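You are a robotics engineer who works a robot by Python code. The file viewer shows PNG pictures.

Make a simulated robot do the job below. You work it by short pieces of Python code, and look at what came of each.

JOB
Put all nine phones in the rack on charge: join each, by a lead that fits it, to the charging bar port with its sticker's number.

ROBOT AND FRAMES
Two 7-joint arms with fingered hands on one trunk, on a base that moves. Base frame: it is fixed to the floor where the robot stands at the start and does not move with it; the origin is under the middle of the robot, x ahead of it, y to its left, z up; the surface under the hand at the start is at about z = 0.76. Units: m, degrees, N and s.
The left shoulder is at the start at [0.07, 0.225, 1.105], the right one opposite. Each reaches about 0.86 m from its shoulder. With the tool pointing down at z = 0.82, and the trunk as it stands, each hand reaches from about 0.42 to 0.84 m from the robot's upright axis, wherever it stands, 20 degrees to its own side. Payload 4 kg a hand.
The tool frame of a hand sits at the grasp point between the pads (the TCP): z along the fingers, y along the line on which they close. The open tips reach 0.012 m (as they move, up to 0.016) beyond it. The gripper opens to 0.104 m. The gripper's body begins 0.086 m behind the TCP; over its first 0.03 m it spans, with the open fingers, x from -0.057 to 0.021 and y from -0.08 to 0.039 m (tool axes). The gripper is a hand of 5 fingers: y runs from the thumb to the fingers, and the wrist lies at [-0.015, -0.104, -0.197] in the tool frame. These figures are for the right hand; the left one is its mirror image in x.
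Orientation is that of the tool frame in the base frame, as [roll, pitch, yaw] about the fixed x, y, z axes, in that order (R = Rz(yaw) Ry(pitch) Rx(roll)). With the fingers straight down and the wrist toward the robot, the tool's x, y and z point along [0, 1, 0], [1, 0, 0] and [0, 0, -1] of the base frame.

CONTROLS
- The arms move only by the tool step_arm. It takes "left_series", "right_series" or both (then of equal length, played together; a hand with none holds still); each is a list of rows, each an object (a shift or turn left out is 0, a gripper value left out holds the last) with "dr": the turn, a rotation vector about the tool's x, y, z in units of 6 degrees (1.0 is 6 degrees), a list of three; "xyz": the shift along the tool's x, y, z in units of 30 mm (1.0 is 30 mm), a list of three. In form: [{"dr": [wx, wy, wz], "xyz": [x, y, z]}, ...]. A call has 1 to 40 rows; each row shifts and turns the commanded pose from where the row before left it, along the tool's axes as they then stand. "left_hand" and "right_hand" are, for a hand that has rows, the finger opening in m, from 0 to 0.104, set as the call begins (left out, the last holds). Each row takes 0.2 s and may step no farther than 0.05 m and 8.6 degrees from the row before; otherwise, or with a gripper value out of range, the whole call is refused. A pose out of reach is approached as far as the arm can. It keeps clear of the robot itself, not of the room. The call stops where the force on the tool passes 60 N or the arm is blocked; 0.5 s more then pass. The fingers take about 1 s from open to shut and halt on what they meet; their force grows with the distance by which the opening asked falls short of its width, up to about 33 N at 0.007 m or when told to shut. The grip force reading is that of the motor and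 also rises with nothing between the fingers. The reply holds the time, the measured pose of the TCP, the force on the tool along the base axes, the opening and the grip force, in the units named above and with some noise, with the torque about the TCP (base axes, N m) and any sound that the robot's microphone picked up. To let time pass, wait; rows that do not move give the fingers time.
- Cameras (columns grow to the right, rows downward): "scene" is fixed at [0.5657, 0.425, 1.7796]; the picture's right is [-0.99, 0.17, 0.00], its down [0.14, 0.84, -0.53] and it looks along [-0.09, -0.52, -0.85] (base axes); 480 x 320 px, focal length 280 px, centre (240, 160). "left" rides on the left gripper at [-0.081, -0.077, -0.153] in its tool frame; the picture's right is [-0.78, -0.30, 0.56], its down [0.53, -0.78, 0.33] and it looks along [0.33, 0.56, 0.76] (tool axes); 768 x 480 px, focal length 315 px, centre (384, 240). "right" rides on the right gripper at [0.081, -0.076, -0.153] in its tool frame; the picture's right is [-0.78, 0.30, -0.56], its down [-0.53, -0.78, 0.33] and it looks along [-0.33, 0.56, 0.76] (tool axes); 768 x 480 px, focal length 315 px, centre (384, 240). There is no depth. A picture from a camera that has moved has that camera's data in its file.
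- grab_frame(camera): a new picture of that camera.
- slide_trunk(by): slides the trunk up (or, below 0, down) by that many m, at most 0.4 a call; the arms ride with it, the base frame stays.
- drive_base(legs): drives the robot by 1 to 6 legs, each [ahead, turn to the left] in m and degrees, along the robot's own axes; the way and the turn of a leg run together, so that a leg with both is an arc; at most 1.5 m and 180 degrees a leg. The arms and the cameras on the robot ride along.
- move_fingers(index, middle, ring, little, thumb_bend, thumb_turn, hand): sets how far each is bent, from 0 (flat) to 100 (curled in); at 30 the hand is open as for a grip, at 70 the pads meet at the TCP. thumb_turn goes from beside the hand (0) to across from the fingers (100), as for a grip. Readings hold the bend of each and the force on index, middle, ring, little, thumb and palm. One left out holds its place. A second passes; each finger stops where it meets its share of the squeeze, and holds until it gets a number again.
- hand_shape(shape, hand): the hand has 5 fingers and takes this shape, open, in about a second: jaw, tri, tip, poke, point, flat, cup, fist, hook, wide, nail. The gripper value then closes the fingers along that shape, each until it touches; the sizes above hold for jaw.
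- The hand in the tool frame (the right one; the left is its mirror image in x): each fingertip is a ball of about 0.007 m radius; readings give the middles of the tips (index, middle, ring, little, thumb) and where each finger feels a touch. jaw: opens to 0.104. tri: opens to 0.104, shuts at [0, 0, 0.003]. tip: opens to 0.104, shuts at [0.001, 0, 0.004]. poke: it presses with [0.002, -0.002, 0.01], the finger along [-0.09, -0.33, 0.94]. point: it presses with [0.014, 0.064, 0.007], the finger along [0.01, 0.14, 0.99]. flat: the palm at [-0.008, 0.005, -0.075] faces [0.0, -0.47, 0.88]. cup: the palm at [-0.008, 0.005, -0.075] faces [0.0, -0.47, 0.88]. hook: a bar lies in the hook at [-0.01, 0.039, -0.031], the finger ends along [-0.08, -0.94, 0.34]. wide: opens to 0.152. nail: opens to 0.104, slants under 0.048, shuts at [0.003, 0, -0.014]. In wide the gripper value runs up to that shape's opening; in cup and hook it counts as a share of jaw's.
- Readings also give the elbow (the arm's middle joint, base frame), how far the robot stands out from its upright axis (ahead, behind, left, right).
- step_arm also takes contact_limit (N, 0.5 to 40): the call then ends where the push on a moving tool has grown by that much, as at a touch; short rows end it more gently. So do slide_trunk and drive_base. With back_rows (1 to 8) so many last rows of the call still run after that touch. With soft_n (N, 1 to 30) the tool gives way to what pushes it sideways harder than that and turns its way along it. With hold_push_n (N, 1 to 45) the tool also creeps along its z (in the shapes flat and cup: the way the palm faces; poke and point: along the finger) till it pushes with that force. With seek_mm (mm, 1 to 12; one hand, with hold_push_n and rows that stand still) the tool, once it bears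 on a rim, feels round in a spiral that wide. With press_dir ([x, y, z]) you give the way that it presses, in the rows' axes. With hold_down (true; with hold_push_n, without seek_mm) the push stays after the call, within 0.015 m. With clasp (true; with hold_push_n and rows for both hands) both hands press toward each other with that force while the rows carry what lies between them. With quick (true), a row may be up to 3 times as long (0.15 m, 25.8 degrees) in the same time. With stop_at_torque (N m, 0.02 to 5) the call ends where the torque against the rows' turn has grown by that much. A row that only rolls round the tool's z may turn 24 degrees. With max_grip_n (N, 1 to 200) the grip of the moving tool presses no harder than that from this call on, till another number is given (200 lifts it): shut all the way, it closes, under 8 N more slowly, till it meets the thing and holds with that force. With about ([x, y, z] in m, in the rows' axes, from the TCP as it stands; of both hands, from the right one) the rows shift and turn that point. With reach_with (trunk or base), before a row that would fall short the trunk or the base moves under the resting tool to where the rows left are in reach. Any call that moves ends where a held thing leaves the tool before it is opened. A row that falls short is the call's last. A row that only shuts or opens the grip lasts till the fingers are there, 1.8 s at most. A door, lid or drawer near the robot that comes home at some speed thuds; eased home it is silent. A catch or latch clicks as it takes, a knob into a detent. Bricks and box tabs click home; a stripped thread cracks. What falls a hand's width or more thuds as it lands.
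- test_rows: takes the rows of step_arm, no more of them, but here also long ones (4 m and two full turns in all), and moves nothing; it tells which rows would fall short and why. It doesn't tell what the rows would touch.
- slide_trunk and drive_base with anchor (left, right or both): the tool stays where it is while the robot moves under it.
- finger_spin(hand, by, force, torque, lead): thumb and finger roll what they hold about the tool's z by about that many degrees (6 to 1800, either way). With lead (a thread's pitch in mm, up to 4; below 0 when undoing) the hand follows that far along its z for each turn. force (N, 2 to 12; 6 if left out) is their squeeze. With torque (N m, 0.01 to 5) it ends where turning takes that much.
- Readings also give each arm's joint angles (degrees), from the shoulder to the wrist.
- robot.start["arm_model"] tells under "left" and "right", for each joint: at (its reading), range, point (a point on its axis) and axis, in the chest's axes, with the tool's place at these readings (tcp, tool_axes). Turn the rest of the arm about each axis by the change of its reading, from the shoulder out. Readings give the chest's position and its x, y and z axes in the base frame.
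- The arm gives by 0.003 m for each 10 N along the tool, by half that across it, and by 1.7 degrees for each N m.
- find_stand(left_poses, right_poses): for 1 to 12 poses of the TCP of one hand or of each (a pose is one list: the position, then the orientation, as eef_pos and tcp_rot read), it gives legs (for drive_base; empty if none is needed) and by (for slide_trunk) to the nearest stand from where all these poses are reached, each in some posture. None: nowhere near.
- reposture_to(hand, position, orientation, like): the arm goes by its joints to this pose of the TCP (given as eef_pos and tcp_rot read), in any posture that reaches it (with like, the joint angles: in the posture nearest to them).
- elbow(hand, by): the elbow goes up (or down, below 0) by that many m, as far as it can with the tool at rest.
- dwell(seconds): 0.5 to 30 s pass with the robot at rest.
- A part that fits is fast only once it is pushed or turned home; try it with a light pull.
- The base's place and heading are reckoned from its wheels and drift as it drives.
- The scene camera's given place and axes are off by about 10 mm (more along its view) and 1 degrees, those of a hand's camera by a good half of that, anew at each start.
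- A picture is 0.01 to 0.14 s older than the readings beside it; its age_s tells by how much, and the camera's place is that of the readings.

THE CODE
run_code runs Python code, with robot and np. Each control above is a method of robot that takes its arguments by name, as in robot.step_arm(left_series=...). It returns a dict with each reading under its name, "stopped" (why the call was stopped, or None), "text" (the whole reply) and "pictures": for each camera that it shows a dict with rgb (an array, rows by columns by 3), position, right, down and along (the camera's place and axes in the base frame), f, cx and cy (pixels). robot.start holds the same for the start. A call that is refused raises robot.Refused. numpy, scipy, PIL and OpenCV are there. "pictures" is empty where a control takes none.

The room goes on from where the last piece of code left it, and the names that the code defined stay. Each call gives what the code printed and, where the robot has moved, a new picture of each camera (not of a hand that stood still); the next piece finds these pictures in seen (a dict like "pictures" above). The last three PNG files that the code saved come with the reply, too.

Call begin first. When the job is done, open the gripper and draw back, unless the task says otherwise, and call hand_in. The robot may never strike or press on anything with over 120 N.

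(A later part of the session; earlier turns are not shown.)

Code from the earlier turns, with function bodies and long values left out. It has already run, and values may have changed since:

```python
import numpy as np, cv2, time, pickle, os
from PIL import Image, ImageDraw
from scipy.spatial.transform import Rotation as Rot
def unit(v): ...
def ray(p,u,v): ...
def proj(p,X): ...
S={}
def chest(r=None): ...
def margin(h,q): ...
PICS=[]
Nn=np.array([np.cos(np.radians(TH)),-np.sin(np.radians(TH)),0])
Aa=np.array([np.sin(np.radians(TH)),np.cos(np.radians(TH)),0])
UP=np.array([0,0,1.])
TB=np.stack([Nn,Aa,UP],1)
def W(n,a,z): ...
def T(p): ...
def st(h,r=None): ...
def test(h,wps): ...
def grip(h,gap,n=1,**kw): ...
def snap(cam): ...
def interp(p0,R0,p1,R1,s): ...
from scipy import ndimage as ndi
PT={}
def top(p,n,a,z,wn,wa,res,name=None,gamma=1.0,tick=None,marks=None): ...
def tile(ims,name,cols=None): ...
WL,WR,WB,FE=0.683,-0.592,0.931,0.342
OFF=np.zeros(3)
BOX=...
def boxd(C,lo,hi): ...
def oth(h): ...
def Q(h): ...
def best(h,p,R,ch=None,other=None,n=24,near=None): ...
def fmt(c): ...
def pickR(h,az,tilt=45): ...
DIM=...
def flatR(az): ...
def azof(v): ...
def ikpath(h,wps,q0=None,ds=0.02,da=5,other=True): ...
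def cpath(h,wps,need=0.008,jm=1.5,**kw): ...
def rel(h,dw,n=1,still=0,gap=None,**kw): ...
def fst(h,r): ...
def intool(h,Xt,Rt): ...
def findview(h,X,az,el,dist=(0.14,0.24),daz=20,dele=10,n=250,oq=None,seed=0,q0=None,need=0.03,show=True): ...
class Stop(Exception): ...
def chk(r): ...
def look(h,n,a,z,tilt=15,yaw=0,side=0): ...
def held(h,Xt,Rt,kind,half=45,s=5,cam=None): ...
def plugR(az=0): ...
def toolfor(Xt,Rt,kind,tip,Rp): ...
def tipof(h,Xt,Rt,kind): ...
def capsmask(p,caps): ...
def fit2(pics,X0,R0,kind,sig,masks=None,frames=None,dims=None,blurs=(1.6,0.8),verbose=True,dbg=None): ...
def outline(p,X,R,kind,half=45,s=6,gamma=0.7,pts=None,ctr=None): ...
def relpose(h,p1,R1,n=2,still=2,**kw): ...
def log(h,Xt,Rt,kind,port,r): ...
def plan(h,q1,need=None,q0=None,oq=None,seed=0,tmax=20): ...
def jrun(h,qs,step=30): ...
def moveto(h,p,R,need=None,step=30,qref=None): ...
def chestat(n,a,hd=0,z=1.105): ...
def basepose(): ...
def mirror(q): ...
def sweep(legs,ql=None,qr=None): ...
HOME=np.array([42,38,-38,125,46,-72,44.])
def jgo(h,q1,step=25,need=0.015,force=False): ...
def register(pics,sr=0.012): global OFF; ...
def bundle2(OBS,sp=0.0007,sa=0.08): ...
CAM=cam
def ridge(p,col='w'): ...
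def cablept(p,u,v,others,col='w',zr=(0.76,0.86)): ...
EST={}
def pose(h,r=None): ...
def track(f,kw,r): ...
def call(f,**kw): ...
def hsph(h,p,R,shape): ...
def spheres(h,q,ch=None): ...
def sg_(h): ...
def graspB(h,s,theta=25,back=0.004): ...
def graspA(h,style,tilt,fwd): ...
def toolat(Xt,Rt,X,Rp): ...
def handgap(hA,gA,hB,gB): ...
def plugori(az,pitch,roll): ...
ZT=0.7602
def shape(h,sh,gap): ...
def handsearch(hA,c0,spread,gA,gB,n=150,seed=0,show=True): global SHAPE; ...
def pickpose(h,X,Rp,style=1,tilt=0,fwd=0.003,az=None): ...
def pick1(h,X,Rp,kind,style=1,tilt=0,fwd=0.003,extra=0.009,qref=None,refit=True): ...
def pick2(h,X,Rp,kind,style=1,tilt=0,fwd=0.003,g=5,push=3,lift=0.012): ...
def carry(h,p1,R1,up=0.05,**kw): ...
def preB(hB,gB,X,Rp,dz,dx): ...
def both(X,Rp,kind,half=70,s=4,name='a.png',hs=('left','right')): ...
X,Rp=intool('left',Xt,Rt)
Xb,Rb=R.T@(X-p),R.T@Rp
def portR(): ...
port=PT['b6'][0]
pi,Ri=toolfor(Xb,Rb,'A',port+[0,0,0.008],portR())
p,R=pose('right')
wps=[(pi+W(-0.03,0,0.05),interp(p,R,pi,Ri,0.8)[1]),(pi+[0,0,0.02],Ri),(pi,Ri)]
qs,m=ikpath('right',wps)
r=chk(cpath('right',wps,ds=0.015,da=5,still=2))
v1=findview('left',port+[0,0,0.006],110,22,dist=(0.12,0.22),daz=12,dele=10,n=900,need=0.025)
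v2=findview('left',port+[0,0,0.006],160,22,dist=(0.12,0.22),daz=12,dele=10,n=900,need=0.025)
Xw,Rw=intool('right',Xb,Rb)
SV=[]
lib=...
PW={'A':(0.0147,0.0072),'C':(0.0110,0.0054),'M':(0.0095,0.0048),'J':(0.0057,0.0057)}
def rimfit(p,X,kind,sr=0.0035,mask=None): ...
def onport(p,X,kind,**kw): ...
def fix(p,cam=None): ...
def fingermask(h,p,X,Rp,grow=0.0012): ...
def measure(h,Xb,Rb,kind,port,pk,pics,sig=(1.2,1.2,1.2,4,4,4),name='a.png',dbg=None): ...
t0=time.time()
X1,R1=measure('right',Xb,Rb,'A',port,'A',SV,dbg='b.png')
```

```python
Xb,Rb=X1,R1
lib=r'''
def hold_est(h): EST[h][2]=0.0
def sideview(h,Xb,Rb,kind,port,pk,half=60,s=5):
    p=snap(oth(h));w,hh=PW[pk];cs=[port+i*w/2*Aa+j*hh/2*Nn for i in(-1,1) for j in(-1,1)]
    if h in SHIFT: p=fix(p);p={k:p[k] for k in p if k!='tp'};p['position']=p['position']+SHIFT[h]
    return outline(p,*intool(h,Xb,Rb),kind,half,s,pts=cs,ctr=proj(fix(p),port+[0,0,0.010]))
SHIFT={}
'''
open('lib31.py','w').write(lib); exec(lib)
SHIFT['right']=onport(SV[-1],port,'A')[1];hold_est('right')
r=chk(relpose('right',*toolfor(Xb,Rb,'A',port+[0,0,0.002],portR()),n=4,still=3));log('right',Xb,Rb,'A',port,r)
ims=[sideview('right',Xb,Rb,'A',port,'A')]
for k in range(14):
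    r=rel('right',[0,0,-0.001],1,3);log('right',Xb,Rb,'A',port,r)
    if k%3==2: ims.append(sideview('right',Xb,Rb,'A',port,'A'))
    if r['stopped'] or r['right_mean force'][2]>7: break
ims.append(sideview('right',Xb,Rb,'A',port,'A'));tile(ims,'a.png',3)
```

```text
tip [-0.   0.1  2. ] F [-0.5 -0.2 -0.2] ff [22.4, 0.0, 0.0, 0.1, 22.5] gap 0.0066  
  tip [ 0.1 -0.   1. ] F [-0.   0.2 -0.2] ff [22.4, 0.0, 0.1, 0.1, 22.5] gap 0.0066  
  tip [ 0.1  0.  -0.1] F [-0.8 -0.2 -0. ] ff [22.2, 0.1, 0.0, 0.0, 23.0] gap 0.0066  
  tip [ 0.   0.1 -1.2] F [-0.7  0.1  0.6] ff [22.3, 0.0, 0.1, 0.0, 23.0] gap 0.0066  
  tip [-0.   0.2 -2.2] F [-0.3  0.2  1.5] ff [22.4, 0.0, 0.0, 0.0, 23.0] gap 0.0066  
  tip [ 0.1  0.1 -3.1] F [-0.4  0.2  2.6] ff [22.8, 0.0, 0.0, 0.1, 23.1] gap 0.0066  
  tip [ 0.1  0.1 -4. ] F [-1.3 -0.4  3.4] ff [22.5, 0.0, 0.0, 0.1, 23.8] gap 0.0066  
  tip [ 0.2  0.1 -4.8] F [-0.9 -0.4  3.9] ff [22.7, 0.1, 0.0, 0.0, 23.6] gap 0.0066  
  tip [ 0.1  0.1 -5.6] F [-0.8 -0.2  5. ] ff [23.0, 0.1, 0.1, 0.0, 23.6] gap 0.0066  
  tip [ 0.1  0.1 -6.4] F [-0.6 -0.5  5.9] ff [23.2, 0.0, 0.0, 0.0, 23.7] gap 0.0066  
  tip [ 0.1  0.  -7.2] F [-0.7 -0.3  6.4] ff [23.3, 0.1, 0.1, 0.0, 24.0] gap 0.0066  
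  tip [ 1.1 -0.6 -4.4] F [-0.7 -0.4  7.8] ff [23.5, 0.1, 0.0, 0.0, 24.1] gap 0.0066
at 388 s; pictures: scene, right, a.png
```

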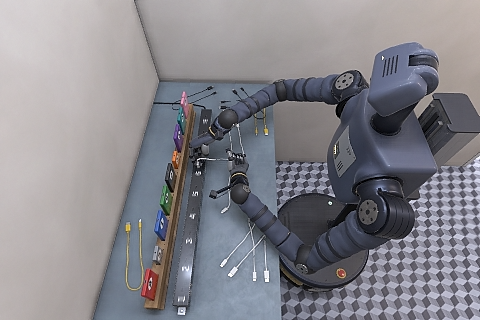

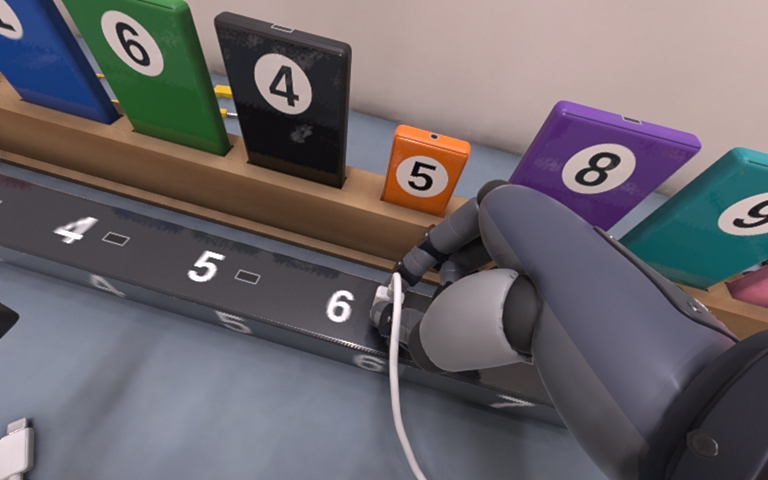

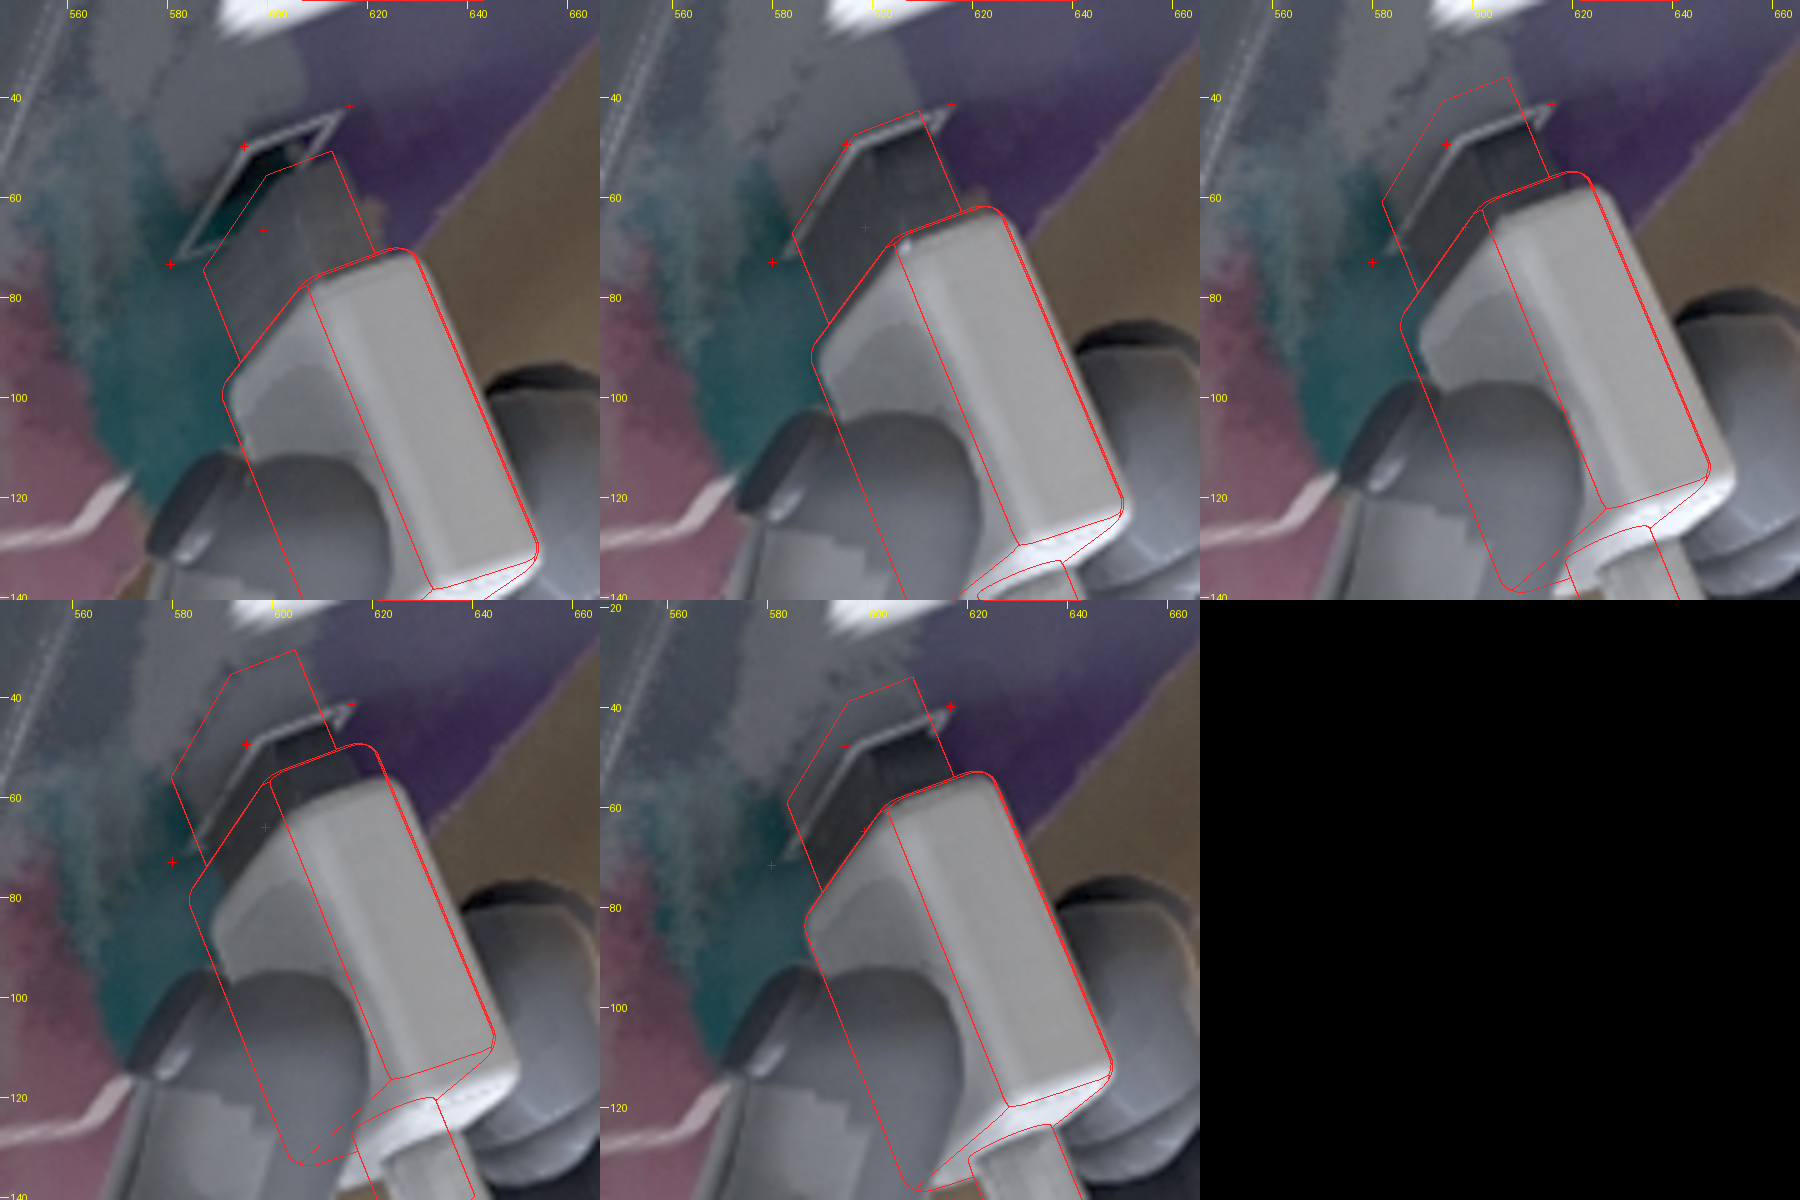

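```python
ims=[]
def raw(h,Xb,Rb,kind,port):
    p,R=pose(h,S);return (T(p+R@(Xb+Rb[:,0]*(DIM[kind][0]/2+DIM[kind][3]))-port)*1e3).round(1)
for k in range(14):
    r=rel('right',[0,0,-0.001],1,3);print(raw('right',Xb,Rb,'A',port),end='');log('right',Xb,Rb,'A',port,r)
    if k%3==2: ims.append(sideview('right',Xb,Rb,'A',port,'A'))
    if r['stopped'] or r['right_mean force'][2]>17: break
ims.append(sideview('right',Xb,Rb,'A',port,'A'));tile(ims,'a.png',3)
```

```text
[ 1.1 -0.7 -4.5]  tip [ 1.1 -0.6 -5.4] F [-0.6 -0.1  7.8] ff [23.6, 0.1, 0.1, 0.0, 24.1] gap 0.0066  
[ 0.2 -0.1 -5.6]  tip [ 0.6 -0.4 -6. ] F [-0.4 -0.1  9.3] ff [23.8, 0.1, 0.1, 0.0, 24.4] gap 0.0066  
[ 0.2 -0.1 -6. ]  tip [ 0.5 -0.3 -6.6] F [-0.6 -0.2 10.6] ff [24.0, 0.0, 0.0, 0.1, 24.6] gap 0.0066  
[ 0.2 -0.1 -6.1]  tip [ 0.5 -0.3 -7.6] F [-0.5  0.  10.8] ff [23.9, 0.0, 0.1, 0.1, 24.6] gap 0.0066  
[ 0.4  0.  -7.2]  tip [ 0.5 -0.2 -8.3] F [-0.7 -0.5 11.8] ff [24.0, 0.0, 0.1, 0.0, 25.0] gap 0.0066  
[ 0.6  0.1 -7.6]  tip [ 0.5 -0.1 -8.9] F [-1.2 -0.3 13.4] ff [24.0, 0.0, 0.1, 0.0, 25.1] gap 0.0067  
  > heard: snap
[  0.5   0.1 -10.7]  tip [  0.5  -0.1 -10. ] F [-0.7 -0.6  9.4] ff [23.6, 0.0, 0.0, 0.0, 24.6] gap 0.0066  heard: snap
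[  0.6  -0.1 -10.9]  tip [  0.5  -0.1 -11. ] F [-1.5 -0.5 10.8] ff [23.6, 0.1, 0.0, 0.0, 24.8] gap 0.0066  
[  0.7  -0.1 -11. ]  tip [  0.5  -0.1 -12. ] F [-1.4 -0.4 12.4] ff [23.8, 0.0, 0.0, 0.0, 25.1] gap 0.0066  
[  0.7  -0.2 -11.2]  tip [  0.5  -0.1 -13. ] F [-1.1 -0.  13.5] ff [23.7, 0.2, 0.0, 0.0, 25.3] gap 0.0067  
[  1.5   0.5 -11.2]  tip [  0.7   0.1 -13.5] F [-1.6 -0.1 14.8] ff [23.9, 0.0, 0.0, 0.1, 25.6] gap 0.0067  
[  1.4   0.5 -11.4]  tip [  0.7   0.1 -14.5] F [-1.2 -0.2 16.4] ff [24.2, 0.0, 0.0, 0.0, 25.6] gap 0.0067  
[  1.5   0.4 -11.5]  tip [  1.5   0.4 -11.5] F [-1.7 -0.3 17.8] ff [24.1, 0.1, 0.0, 0.1, 26.1] gap 0.0067
at 400 s; pictures: scene, right, a.png
```

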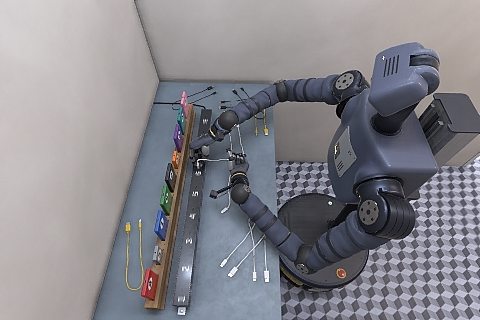

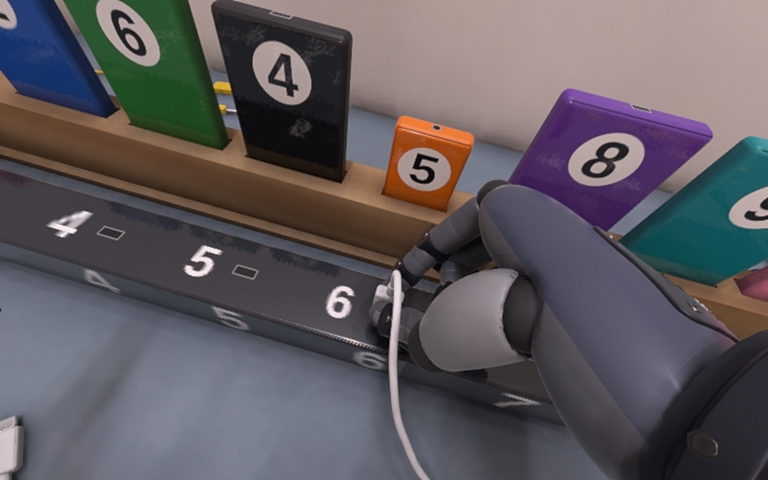

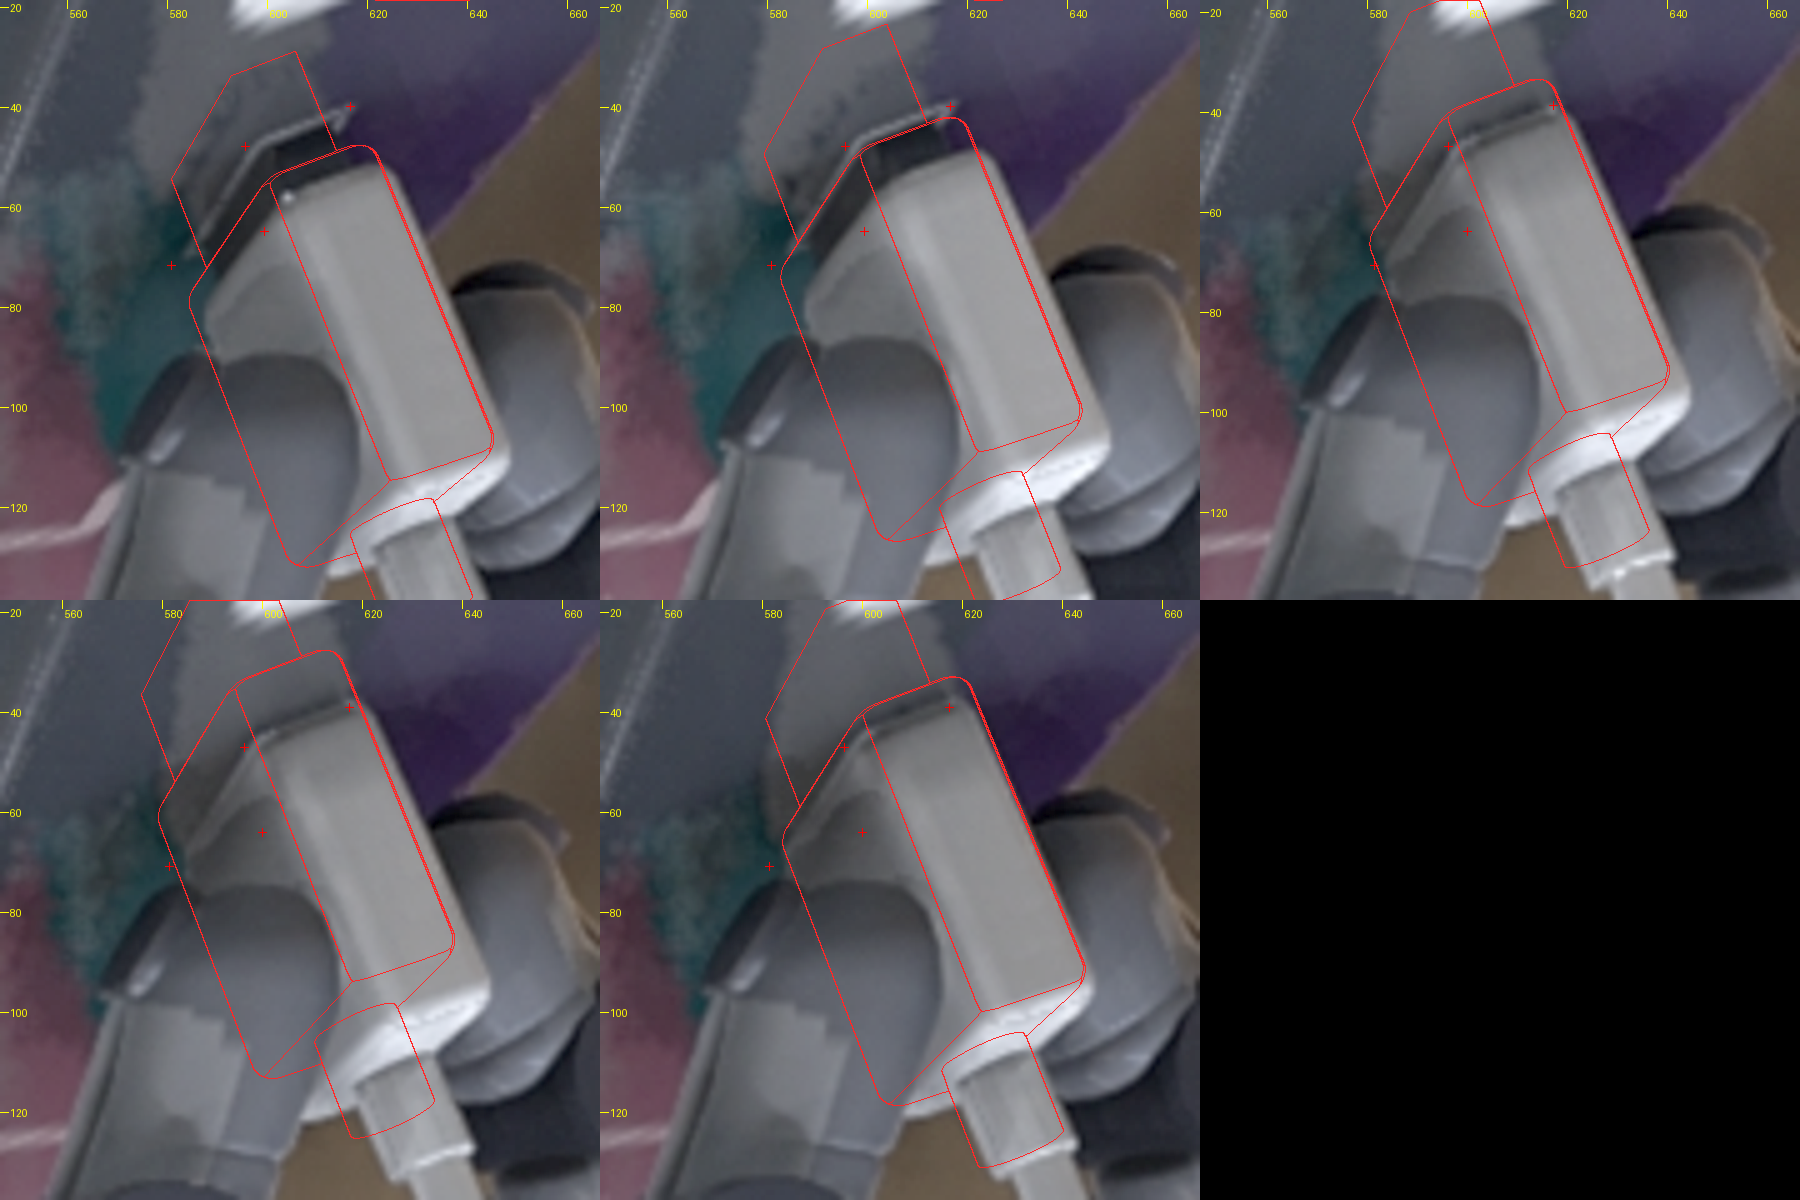

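```python
lib=r'''
def unload(h,pull=1.5):
    f=S.get(h+'_mean force',S[h+'_ft_force'])[2]
    for k in range(14):
        d=float(np.clip((f+pull)/2.6,0.5,3))*1e-3;r=chk(rel(h,[0,0,d],1,3));f=r[h+'_mean force'][2]
        if f<-pull+0.3: break
    print('  light pull',round(f,1),'N after',k+1,'steps');chk(rel(h,[0,0,-0.001],1,2));EST[h][2]=100
    return f
'''
open('lib32.py','w').write(lib); exec(lib)
unload('right');r=grip('right',0.022,5,max_grip_n=200);fst('right',r)
ims=[sideview('right',Xb,Rb,'A',port,'A')]
R=pose('right')[1];r=rel('right',-R[:,2]*0.03-R[:,0]*0.015,6,1,contact_limit=4);print(r['stopped'])
r=rel('right',W(-0.02,-0.04,0.05),6,1,contact_limit=4);print(r['stopped'])
ims.append(sideview('right',Xb,Rb,'A',port,'A'));tile(ims,'a.png');snap('right')
Image.fromarray(PICS[-2]['rgb']).save('b.png')
```

```text
light pull -3.0 N after 9 steps
  tips [[-0.0001, 0.0179, 0.004], [0.0002, -0.0184, 0.003]] touch [] ff [0.1, 0.1, 0.0, 0.0, 0.1, 0.0] grip 0.1 gap 0.0221 h [57.9 57.2] F [ 0.   0.2 -1.6] 
None
None
at 417 s; pictures: scene, right, a.png, b.png
```

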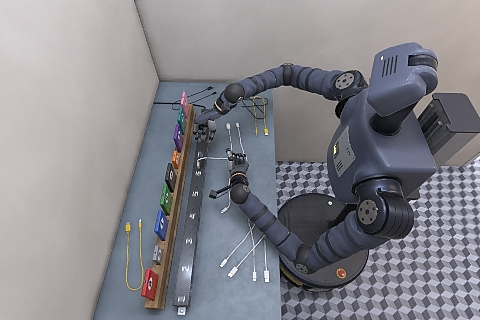

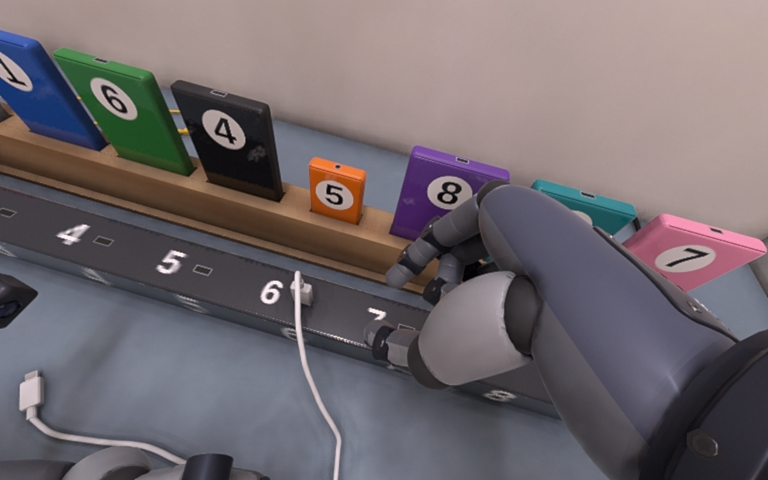

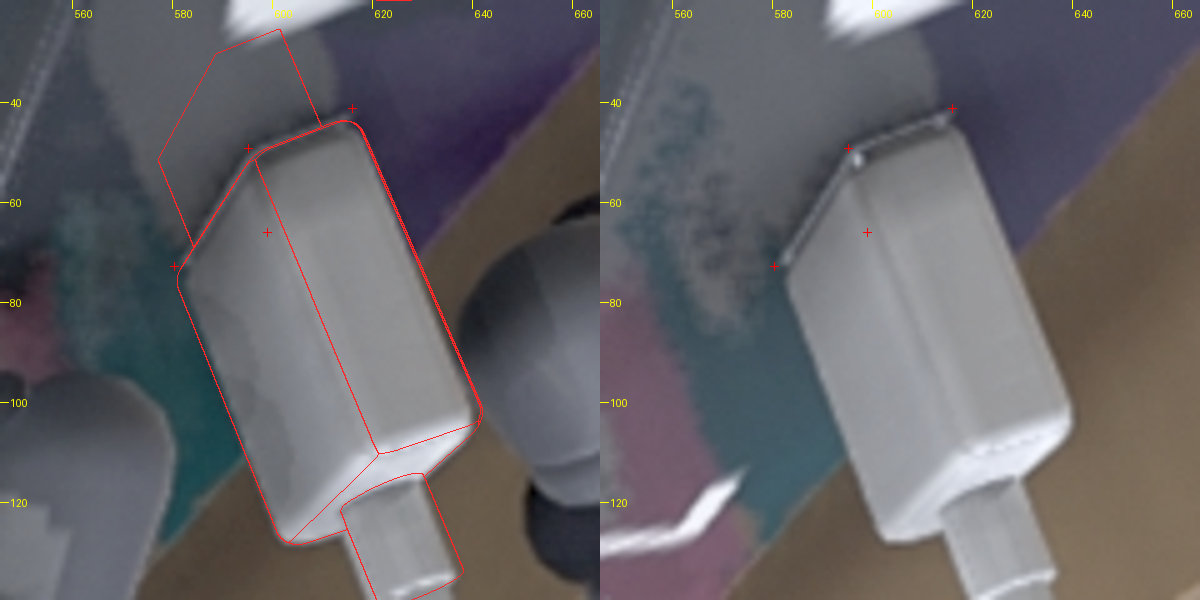

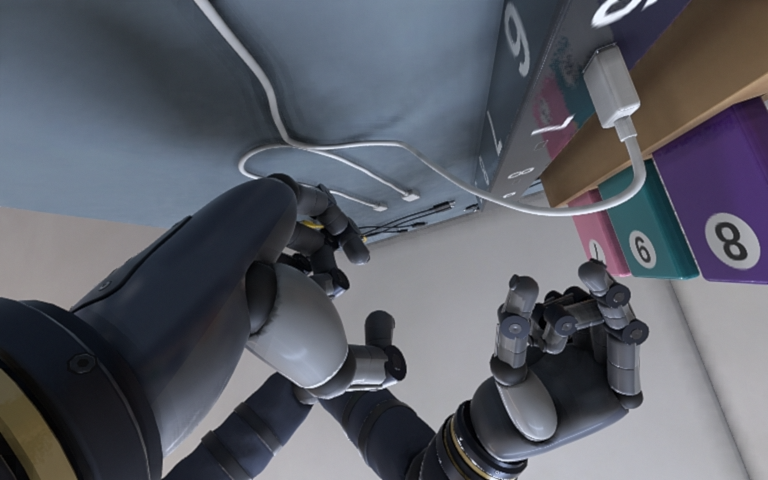

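```python
lib=r'''
SOFT={}
def clear(h,q,ch=None,other=None,tips=True):
    C,r=spheres(h,q,ch);Ct=C@TB-OFF;out={}
    for k,(lo,hi) in BOX.items():
        d=boxd(Ct,lo,hi)-r
        if not tips: d[[9,10,13,14]]=1
        out[k]=d.min()
    out['wall']=min((WL-Ct[:,1]-r).min(),(Ct[:,1]-WR-r).min(),(WB-Ct[:,0]-r).min())
    c,Cx=ch if ch is not None else chest();Cc=(C-c)@Cx
    out['body']=min((boxd(Cc,(-0.12,-0.13,-0.25),(0.14,0.13,0.40))-r)[3:].min(),(boxd(Cc,(-0.15,-0.08,-1),(0.05,0.08,0))-r)[2:].min())
    if other is not None:
        C2,r2=spheres(oth(h),other,ch)
        out['other']=(np.linalg.norm(C[:,None]-C2[None],axis=2)-r[:,None]-r2[None]).min()
    if SOFT and tips: out['soft']=min((boxd(Ct,lo,hi)-r).min() for lo,hi in SOFT.values())+0.015
    return out
def plugged(name):
    n,a,z=T(PT[name][0])-OFF
    SOFT[name]=((0.57,a-0.03,0.76),(0.69,a+0.03,0.875)) if name[0]=='b' else((0.66,a-0.04,0.8),(0.78,a+0.04,z+0.075))
def home(h,z=0.98):
    return moveto(h,W(0.50,0.045-sg_(h)*0.27,z),pickR(h,-sg_(h)*80,0),qref=HOME)
'''
open('lib33.py','w').write(lib); exec(lib)
chk(rel('left',W(-0.02,0.02,0.06),4,1));plugged('b6');home('left');st('left')
a=look('right',0.46,-0.27,1.06,5,-25,side=-12);st('right')
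top(a,0.50,-0.38,0.763,0.36,0.46,0.0004,'a.png',gamma=0.7)
```

```text
left t 425.4 T [0.5004 0.3141 0.9781] F [ 0.2 -0.2  0.1] gap 0.0315 ff [0.1, 0.0, 0.0, 0.0, 0.0, 0.1] q [48.4, 62.5, -25.8, 130.0, 65.8, -93.6, 39.3] elb [0.24 0.56 1.02] stop None
right t 429.0 T [ 0.4452 -0.2938  0.877 ] F [-0.  -0.2 -0.1] gap 0.0221 ff [0.1, 0.0, 0.0, 0.0, 0.0, 0.1] q [-5.0, 66.4, 12.1, 132.9, 61.2, -93.4, 92.3] elb [ 0.12 -0.49  0.98] stop None
at 429 s; pictures: scene, right, left, a.png
```

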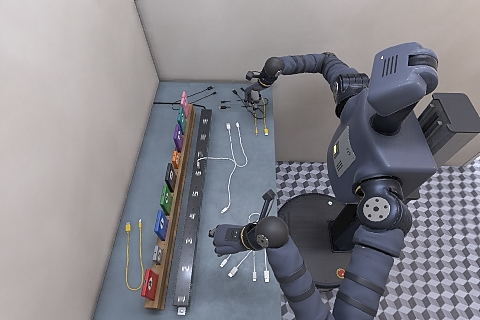

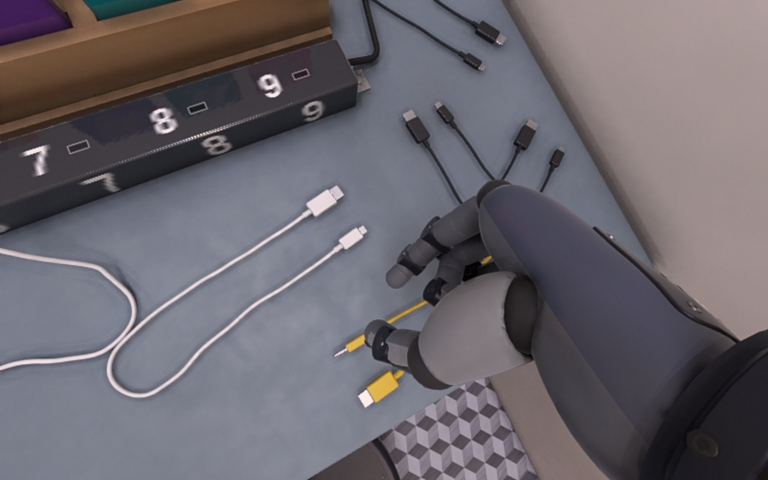

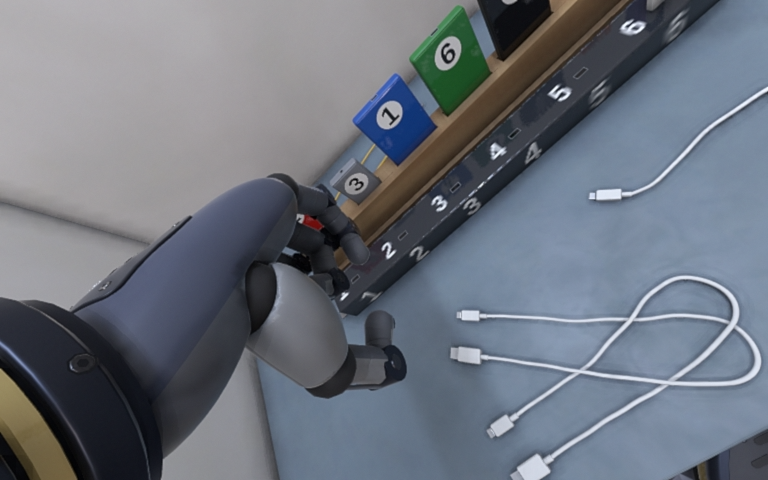

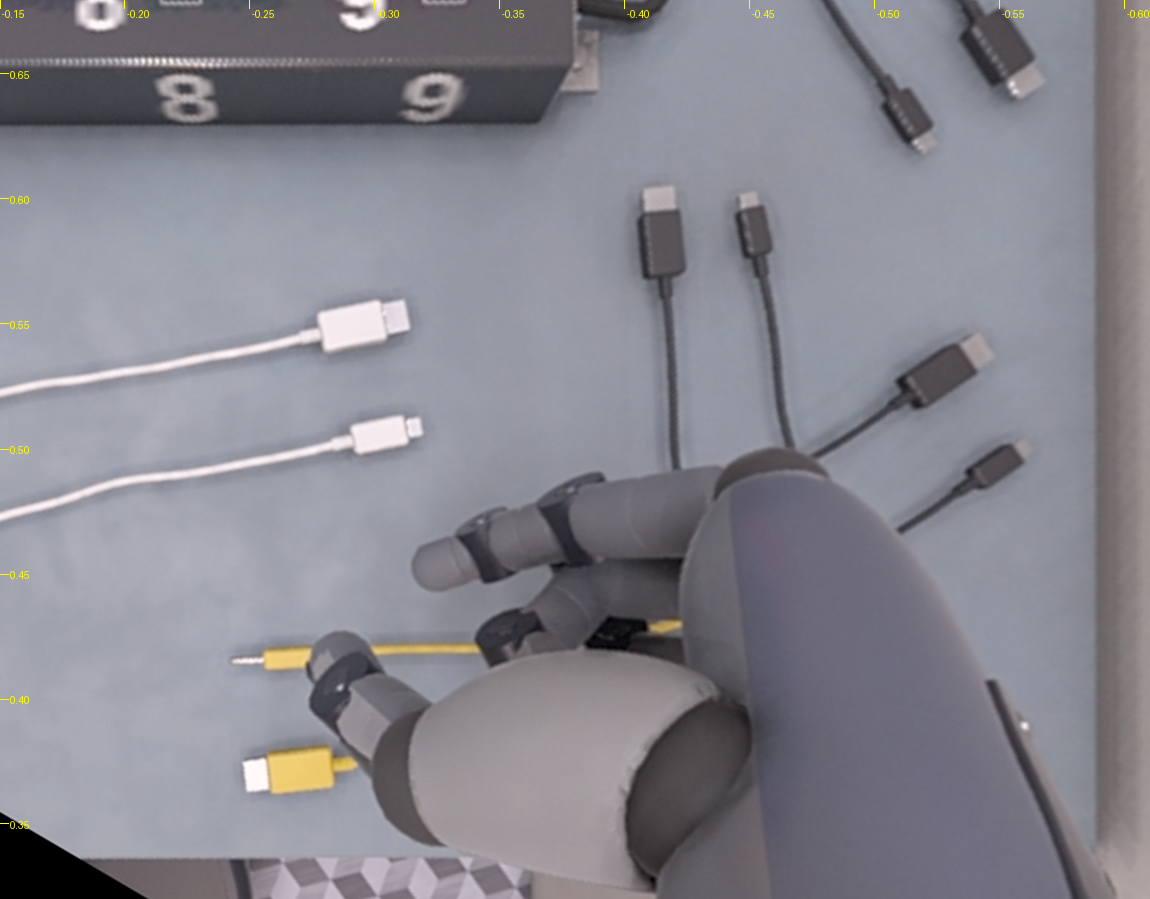

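```python
lib=r'''
def score(h,q,ch=None,other=None):
    c=clear(h,q,ch,other,tips=False)
    return min(margin(h,q).min()/22,c['wall']/0.10,c['body']/0.05,c.get('other',1)/0.08,min(c['table'],c['bar'],c['rack'],c['phones'])/0.01,1.4)
HOMEQ=np.array([42,35,-35,118,48,-75,42.])
def home(h,z=0.97,n=0.52,da=0.22):
    return moveto(h,W(n,0.045-sg_(h)*da,z),pickR(h,-sg_(h)*80,0),qref=HOMEQ)
def peek(h,X,az,el,dist=(0.16,0.26),daz=25,dele=12,n=700,need=0.04):
    v=findview(h,X,az,el,dist,daz,dele,n,need=need,show=False)
    if not v: raise Stop('no view')
    jrun(h,plan(h,v[0]));return snap(h)
'''
open('lib34.py','w').write(lib); exec(lib)
b=peek('right',W(0.42,-0.43,0.763),60,50,(0.17,0.25),60,15,1200);st('right')
top(b,0.44,-0.41,0.763,0.24,0.36,0.0003,'a.png',gamma=0.7)
```

```text
Traceback (most recent call last):
  File "code63", line 15, in <module>
    b=peek('right',W(0.42,-0.43,0.763),60,50,(0.17,0.25),60,15,1200);st('right')
Stop: no path {'table': 0.04, 'bar': 0.04, 'rack': 0.04, 'phones': 0.04, 'wall': 0.03, 'body': 0.02, 'other': 0.04, 'soft': 0.015}
at 429 s; pictures: none, as the robot has not moved
```

```python
moveto('right',W(0.60,-0.33,1.12),pickR('right',-80,0),qref=HOMEQ);st('right')
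b=look('left',0.42,-0.17,1.03,0,-10,side=-15);st('left')
top(b,0.44,-0.41,0.763,0.24,0.36,0.0003,'a.png',gamma=0.7)
```

```text
right t 435.8 T [ 0.6013 -0.3308  1.1221] F [-0.  -0.1 -0.2] gap 0.0221 ff [0.0, 0.1, 0.0, 0.0, 0.0, 0.0] q [81.5, 58.2, -37.8, 91.3, 73.5, -99.3, 13.6] elb [ 0.3  -0.45  1.1 ] stop None
left t 440.5 T [ 0.3849 -0.2104  0.8464] F [-0.3  0.2 -0.5] gap 0.0315 ff [0.0, 0.1, 0.0, 0.0, 0.1, 0.0] q [64.2, -2.6, -84.0, 100.4, 51.1, -70.7, 125.7] elb [0.41 0.24 0.97] stop None
at 441 s; pictures: scene, right, left, a.png
```

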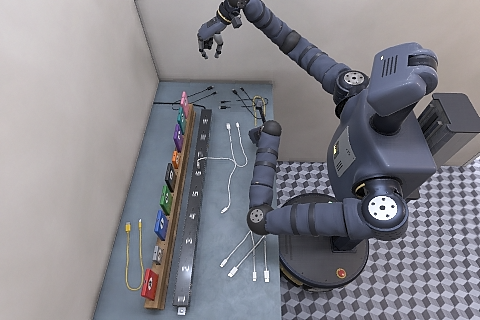

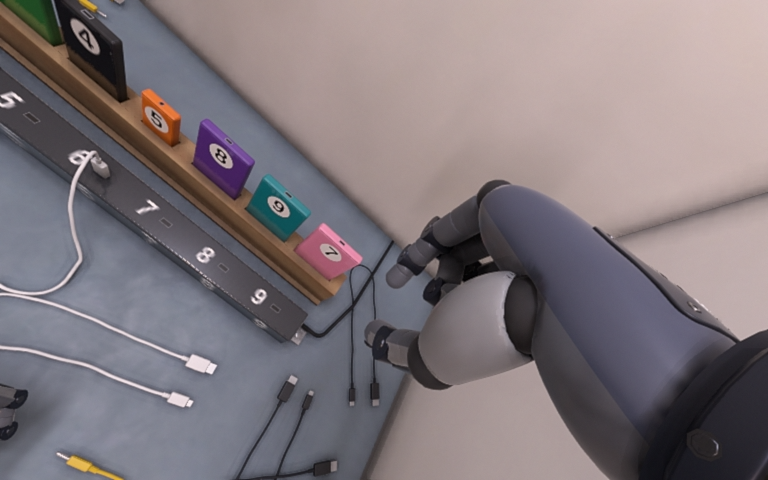

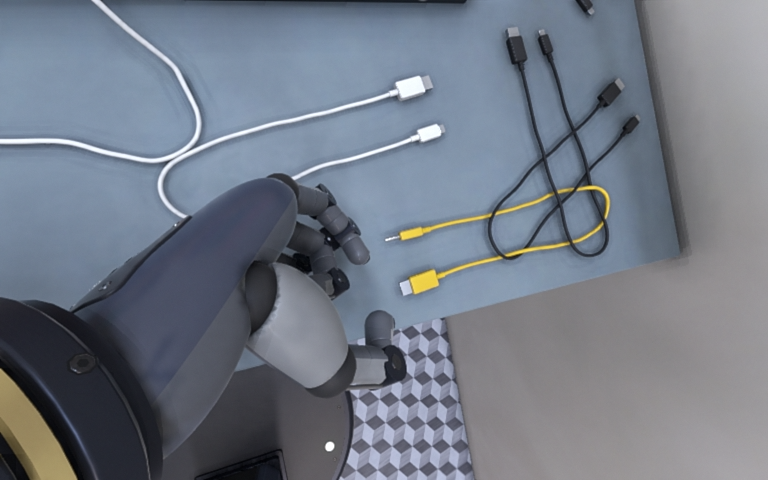

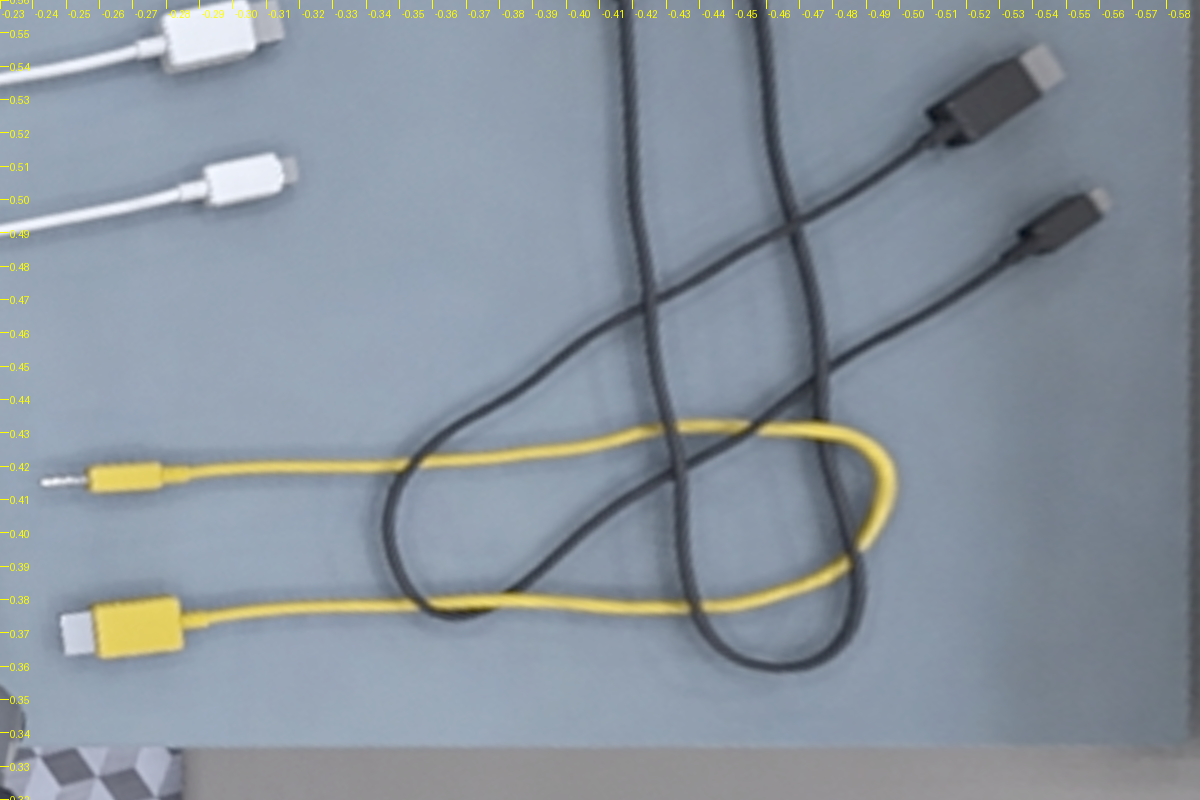

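```python
lib=r'''
def locate(p,n,a,az,kind,sig=(3,3,0,0,0,7)):
    X,R=fit2([p],W(n,a,ZT+DIM[kind][2]/2),flatR(az),kind,sig,blurs=(2.5,0.8));print('  at',T(X),'az %.1f'%azof(R[:,0]));return X,R
def pick(h,X,Rp,kind,name='a.png',**kw):
    k1={k:kw[k] for k in kw if k in('style','tilt','fwd','extra','qref','refit')};k2={k:kw[k] for k in kw if k in('style','tilt','fwd','g','push','lift')}
    X,Rp,i0=pick1(h,X,Rp,kind,**k1);i0.save(name)
    Xt,Rt,i1=pick2(h,X,Rp,kind,**k2);tile([i0,i1],name);return Xt,Rt
'''
open('lib35.py','w').write(lib); exec(lib)
XA,RA=locate(b,0.372,-0.271,92,'A')
G,Rg=pickpose('left',XA,RA);q,s=best('left',G,Rg,near=Q('left'));print(q.round(),s)
if s>0.3: Xt,Rt=pick('left',XA,RA,'A');st('left')
```

```text
fit2 A x 1.5(0.1) y -0.6(0.0) Y 4.4(0.2) rms 5.8 
  at [ 0.3726 -0.2695  0.7642] az 96.4
Traceback (most recent call last):
  File "code65", line 12, in <module>
    G,Rg=pickpose('left',XA,RA);q,s=best('left',G,Rg,near=Q('left'));print(q.round(),s)
                                                                           ^^^^^^^
AttributeError: 'NoneType' object has no attribute 'round'
at 441 s; pictures: none, as the robot has not moved
```

```python
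for h,style,tilt in[('left',1,-10),('left',1,-20),('right',2,0),('right',2,20),('right',1,0)]:
    G,Rg=pickpose(h,XA,RA,style,tilt);q,s=best(h,G,Rg,near=Q(h),n=40);print(h,style,tilt,None if q is None else (q.round(),round(s,2),fmt(clear(h,q,tips=False))))
```

```text
left 1 -10 None
left 1 -20 None
right 2 0 None
right 2 20 None
right 1 0 (array([  93.,   57., -123.,  110.,  107.,  -87., -139.]), np.float64(0.85), {'table': 0.021, 'bar': 0.168, 'rack': 0.209, 'phones': 0.211, 'wall': 0.085, 'body': 0.205})
at 441 s; pictures: none, as the robot has not moved
```

```python
home('left');qp=np.array([93.,57,-123,110,107,-87,-139])
Xt,Rt=pick('right',XA,RA,'A',qref=qp);st('right')
gA=graspA('right',1,0,0.003);gB=graspB('left',1,25,0.003)
HX,HR,qa,qb=handsearch('right',[0.54,0.036,0.89,-40,35,25],np.array([0.03,0.04,0.025,15,12,12]),gA,gB)
p,R=pose('right');X,Rp=intool('right',Xt,Rt)
wps=[toolat(Xt,Rt,W(0.39,-0.24,0.80),plugori(90,0,0)),toolat(Xt,Rt,W(0.44,-0.17,0.84),plugori(50,0,0)),toolat(Xt,Rt,W(0.48,-0.08,0.87),plugori(5,10,10)),toolat(Xt,Rt,HX,HR)]
qs,m=ikpath('right',wps);print(np.round(qs),fmt(m));print(test('right',wps)[:300])
```

```text
fit2 A x -0.3(0.1) y 0.1(0.1) Y 0.2(0.3) rms 5.3 
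  tips [[0.0028, 0.0123, -0.0139], [0.003, -0.0155, -0.0152]] touch [[0.0005, 0.0072, -0.0098], [0.001, -0.0085, -0.0097]] ff [5.3, 0.0, 0.0, 0.1, 6.4, 0.0] grip 4.7 gap 0.0117 h [10.5 11.8] F [0.9 0.5 2.6] 
  tips [[0.0042, 0.0114, -0.0137], [0.003, -0.0155, -0.0152]] touch [[0.0008, 0.0068, -0.0084], [-0.001, -0.0097, -0.0081]] ff [3.8, 0.0, 0.0, 0.1, 4.3, 0.1] grip 5.3 gap 0.011 h [20.8 22.3] F [ 0.1  0.1 -0.2] 
fit2 A x 0.7(0.2) y 0.2(0.2) z -0.7(0.3) R 0.1(1.1) P -7.5(0.8) Y 1.4(0.4) rms 6.2 
right t 464.2 T [ 0.3713 -0.265   0.7658] F [ 0.1  0.1 -0.2] gap 0.011 ff [3.8, 0.0, 0.0, 0.1, 4.3, 0.1] q [95.0, 58.3, -123.0, 112.1, 107.8, -89.0, -138.2] elb [ 0.3  -0.45  1.11] stop None
handover 1.2 [  0.54    0.036   0.89  -40.     35.     25.   ] [ 36.  36. -41. 109.  77. -47.  13.] [ 38.  41. -51. 108. 115. -29. -63.]
[[  97.   51. -121.  110.  113.  -91. -124.]
 [  99.   49. -115.  100.  130.  -80.  -96.]
 [  97.   48. -113.   96.  146.  -58.  -64.]
 [  83.   48. -105.  105.  163.  -11.  -42.]] {'table': 0.041, 'bar': 0.087, 'rack': 0.117, 'phones': 0.119, 'wall': 0.089, 'body': 0.199, 'other': 0.216, 'jm': 1.0}
every row is in reach
right fingertips at the last pose, as now bent (base frame): [[0.547, -0.083, 0.898], [0.543, -0.128, 0.913], [0.548, -0.143, 0.905], [0.554, -0.154, 0.901], [0.524, -0.094, 0.889]]
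at 465 s; pictures: scene, right, left, a.png
```

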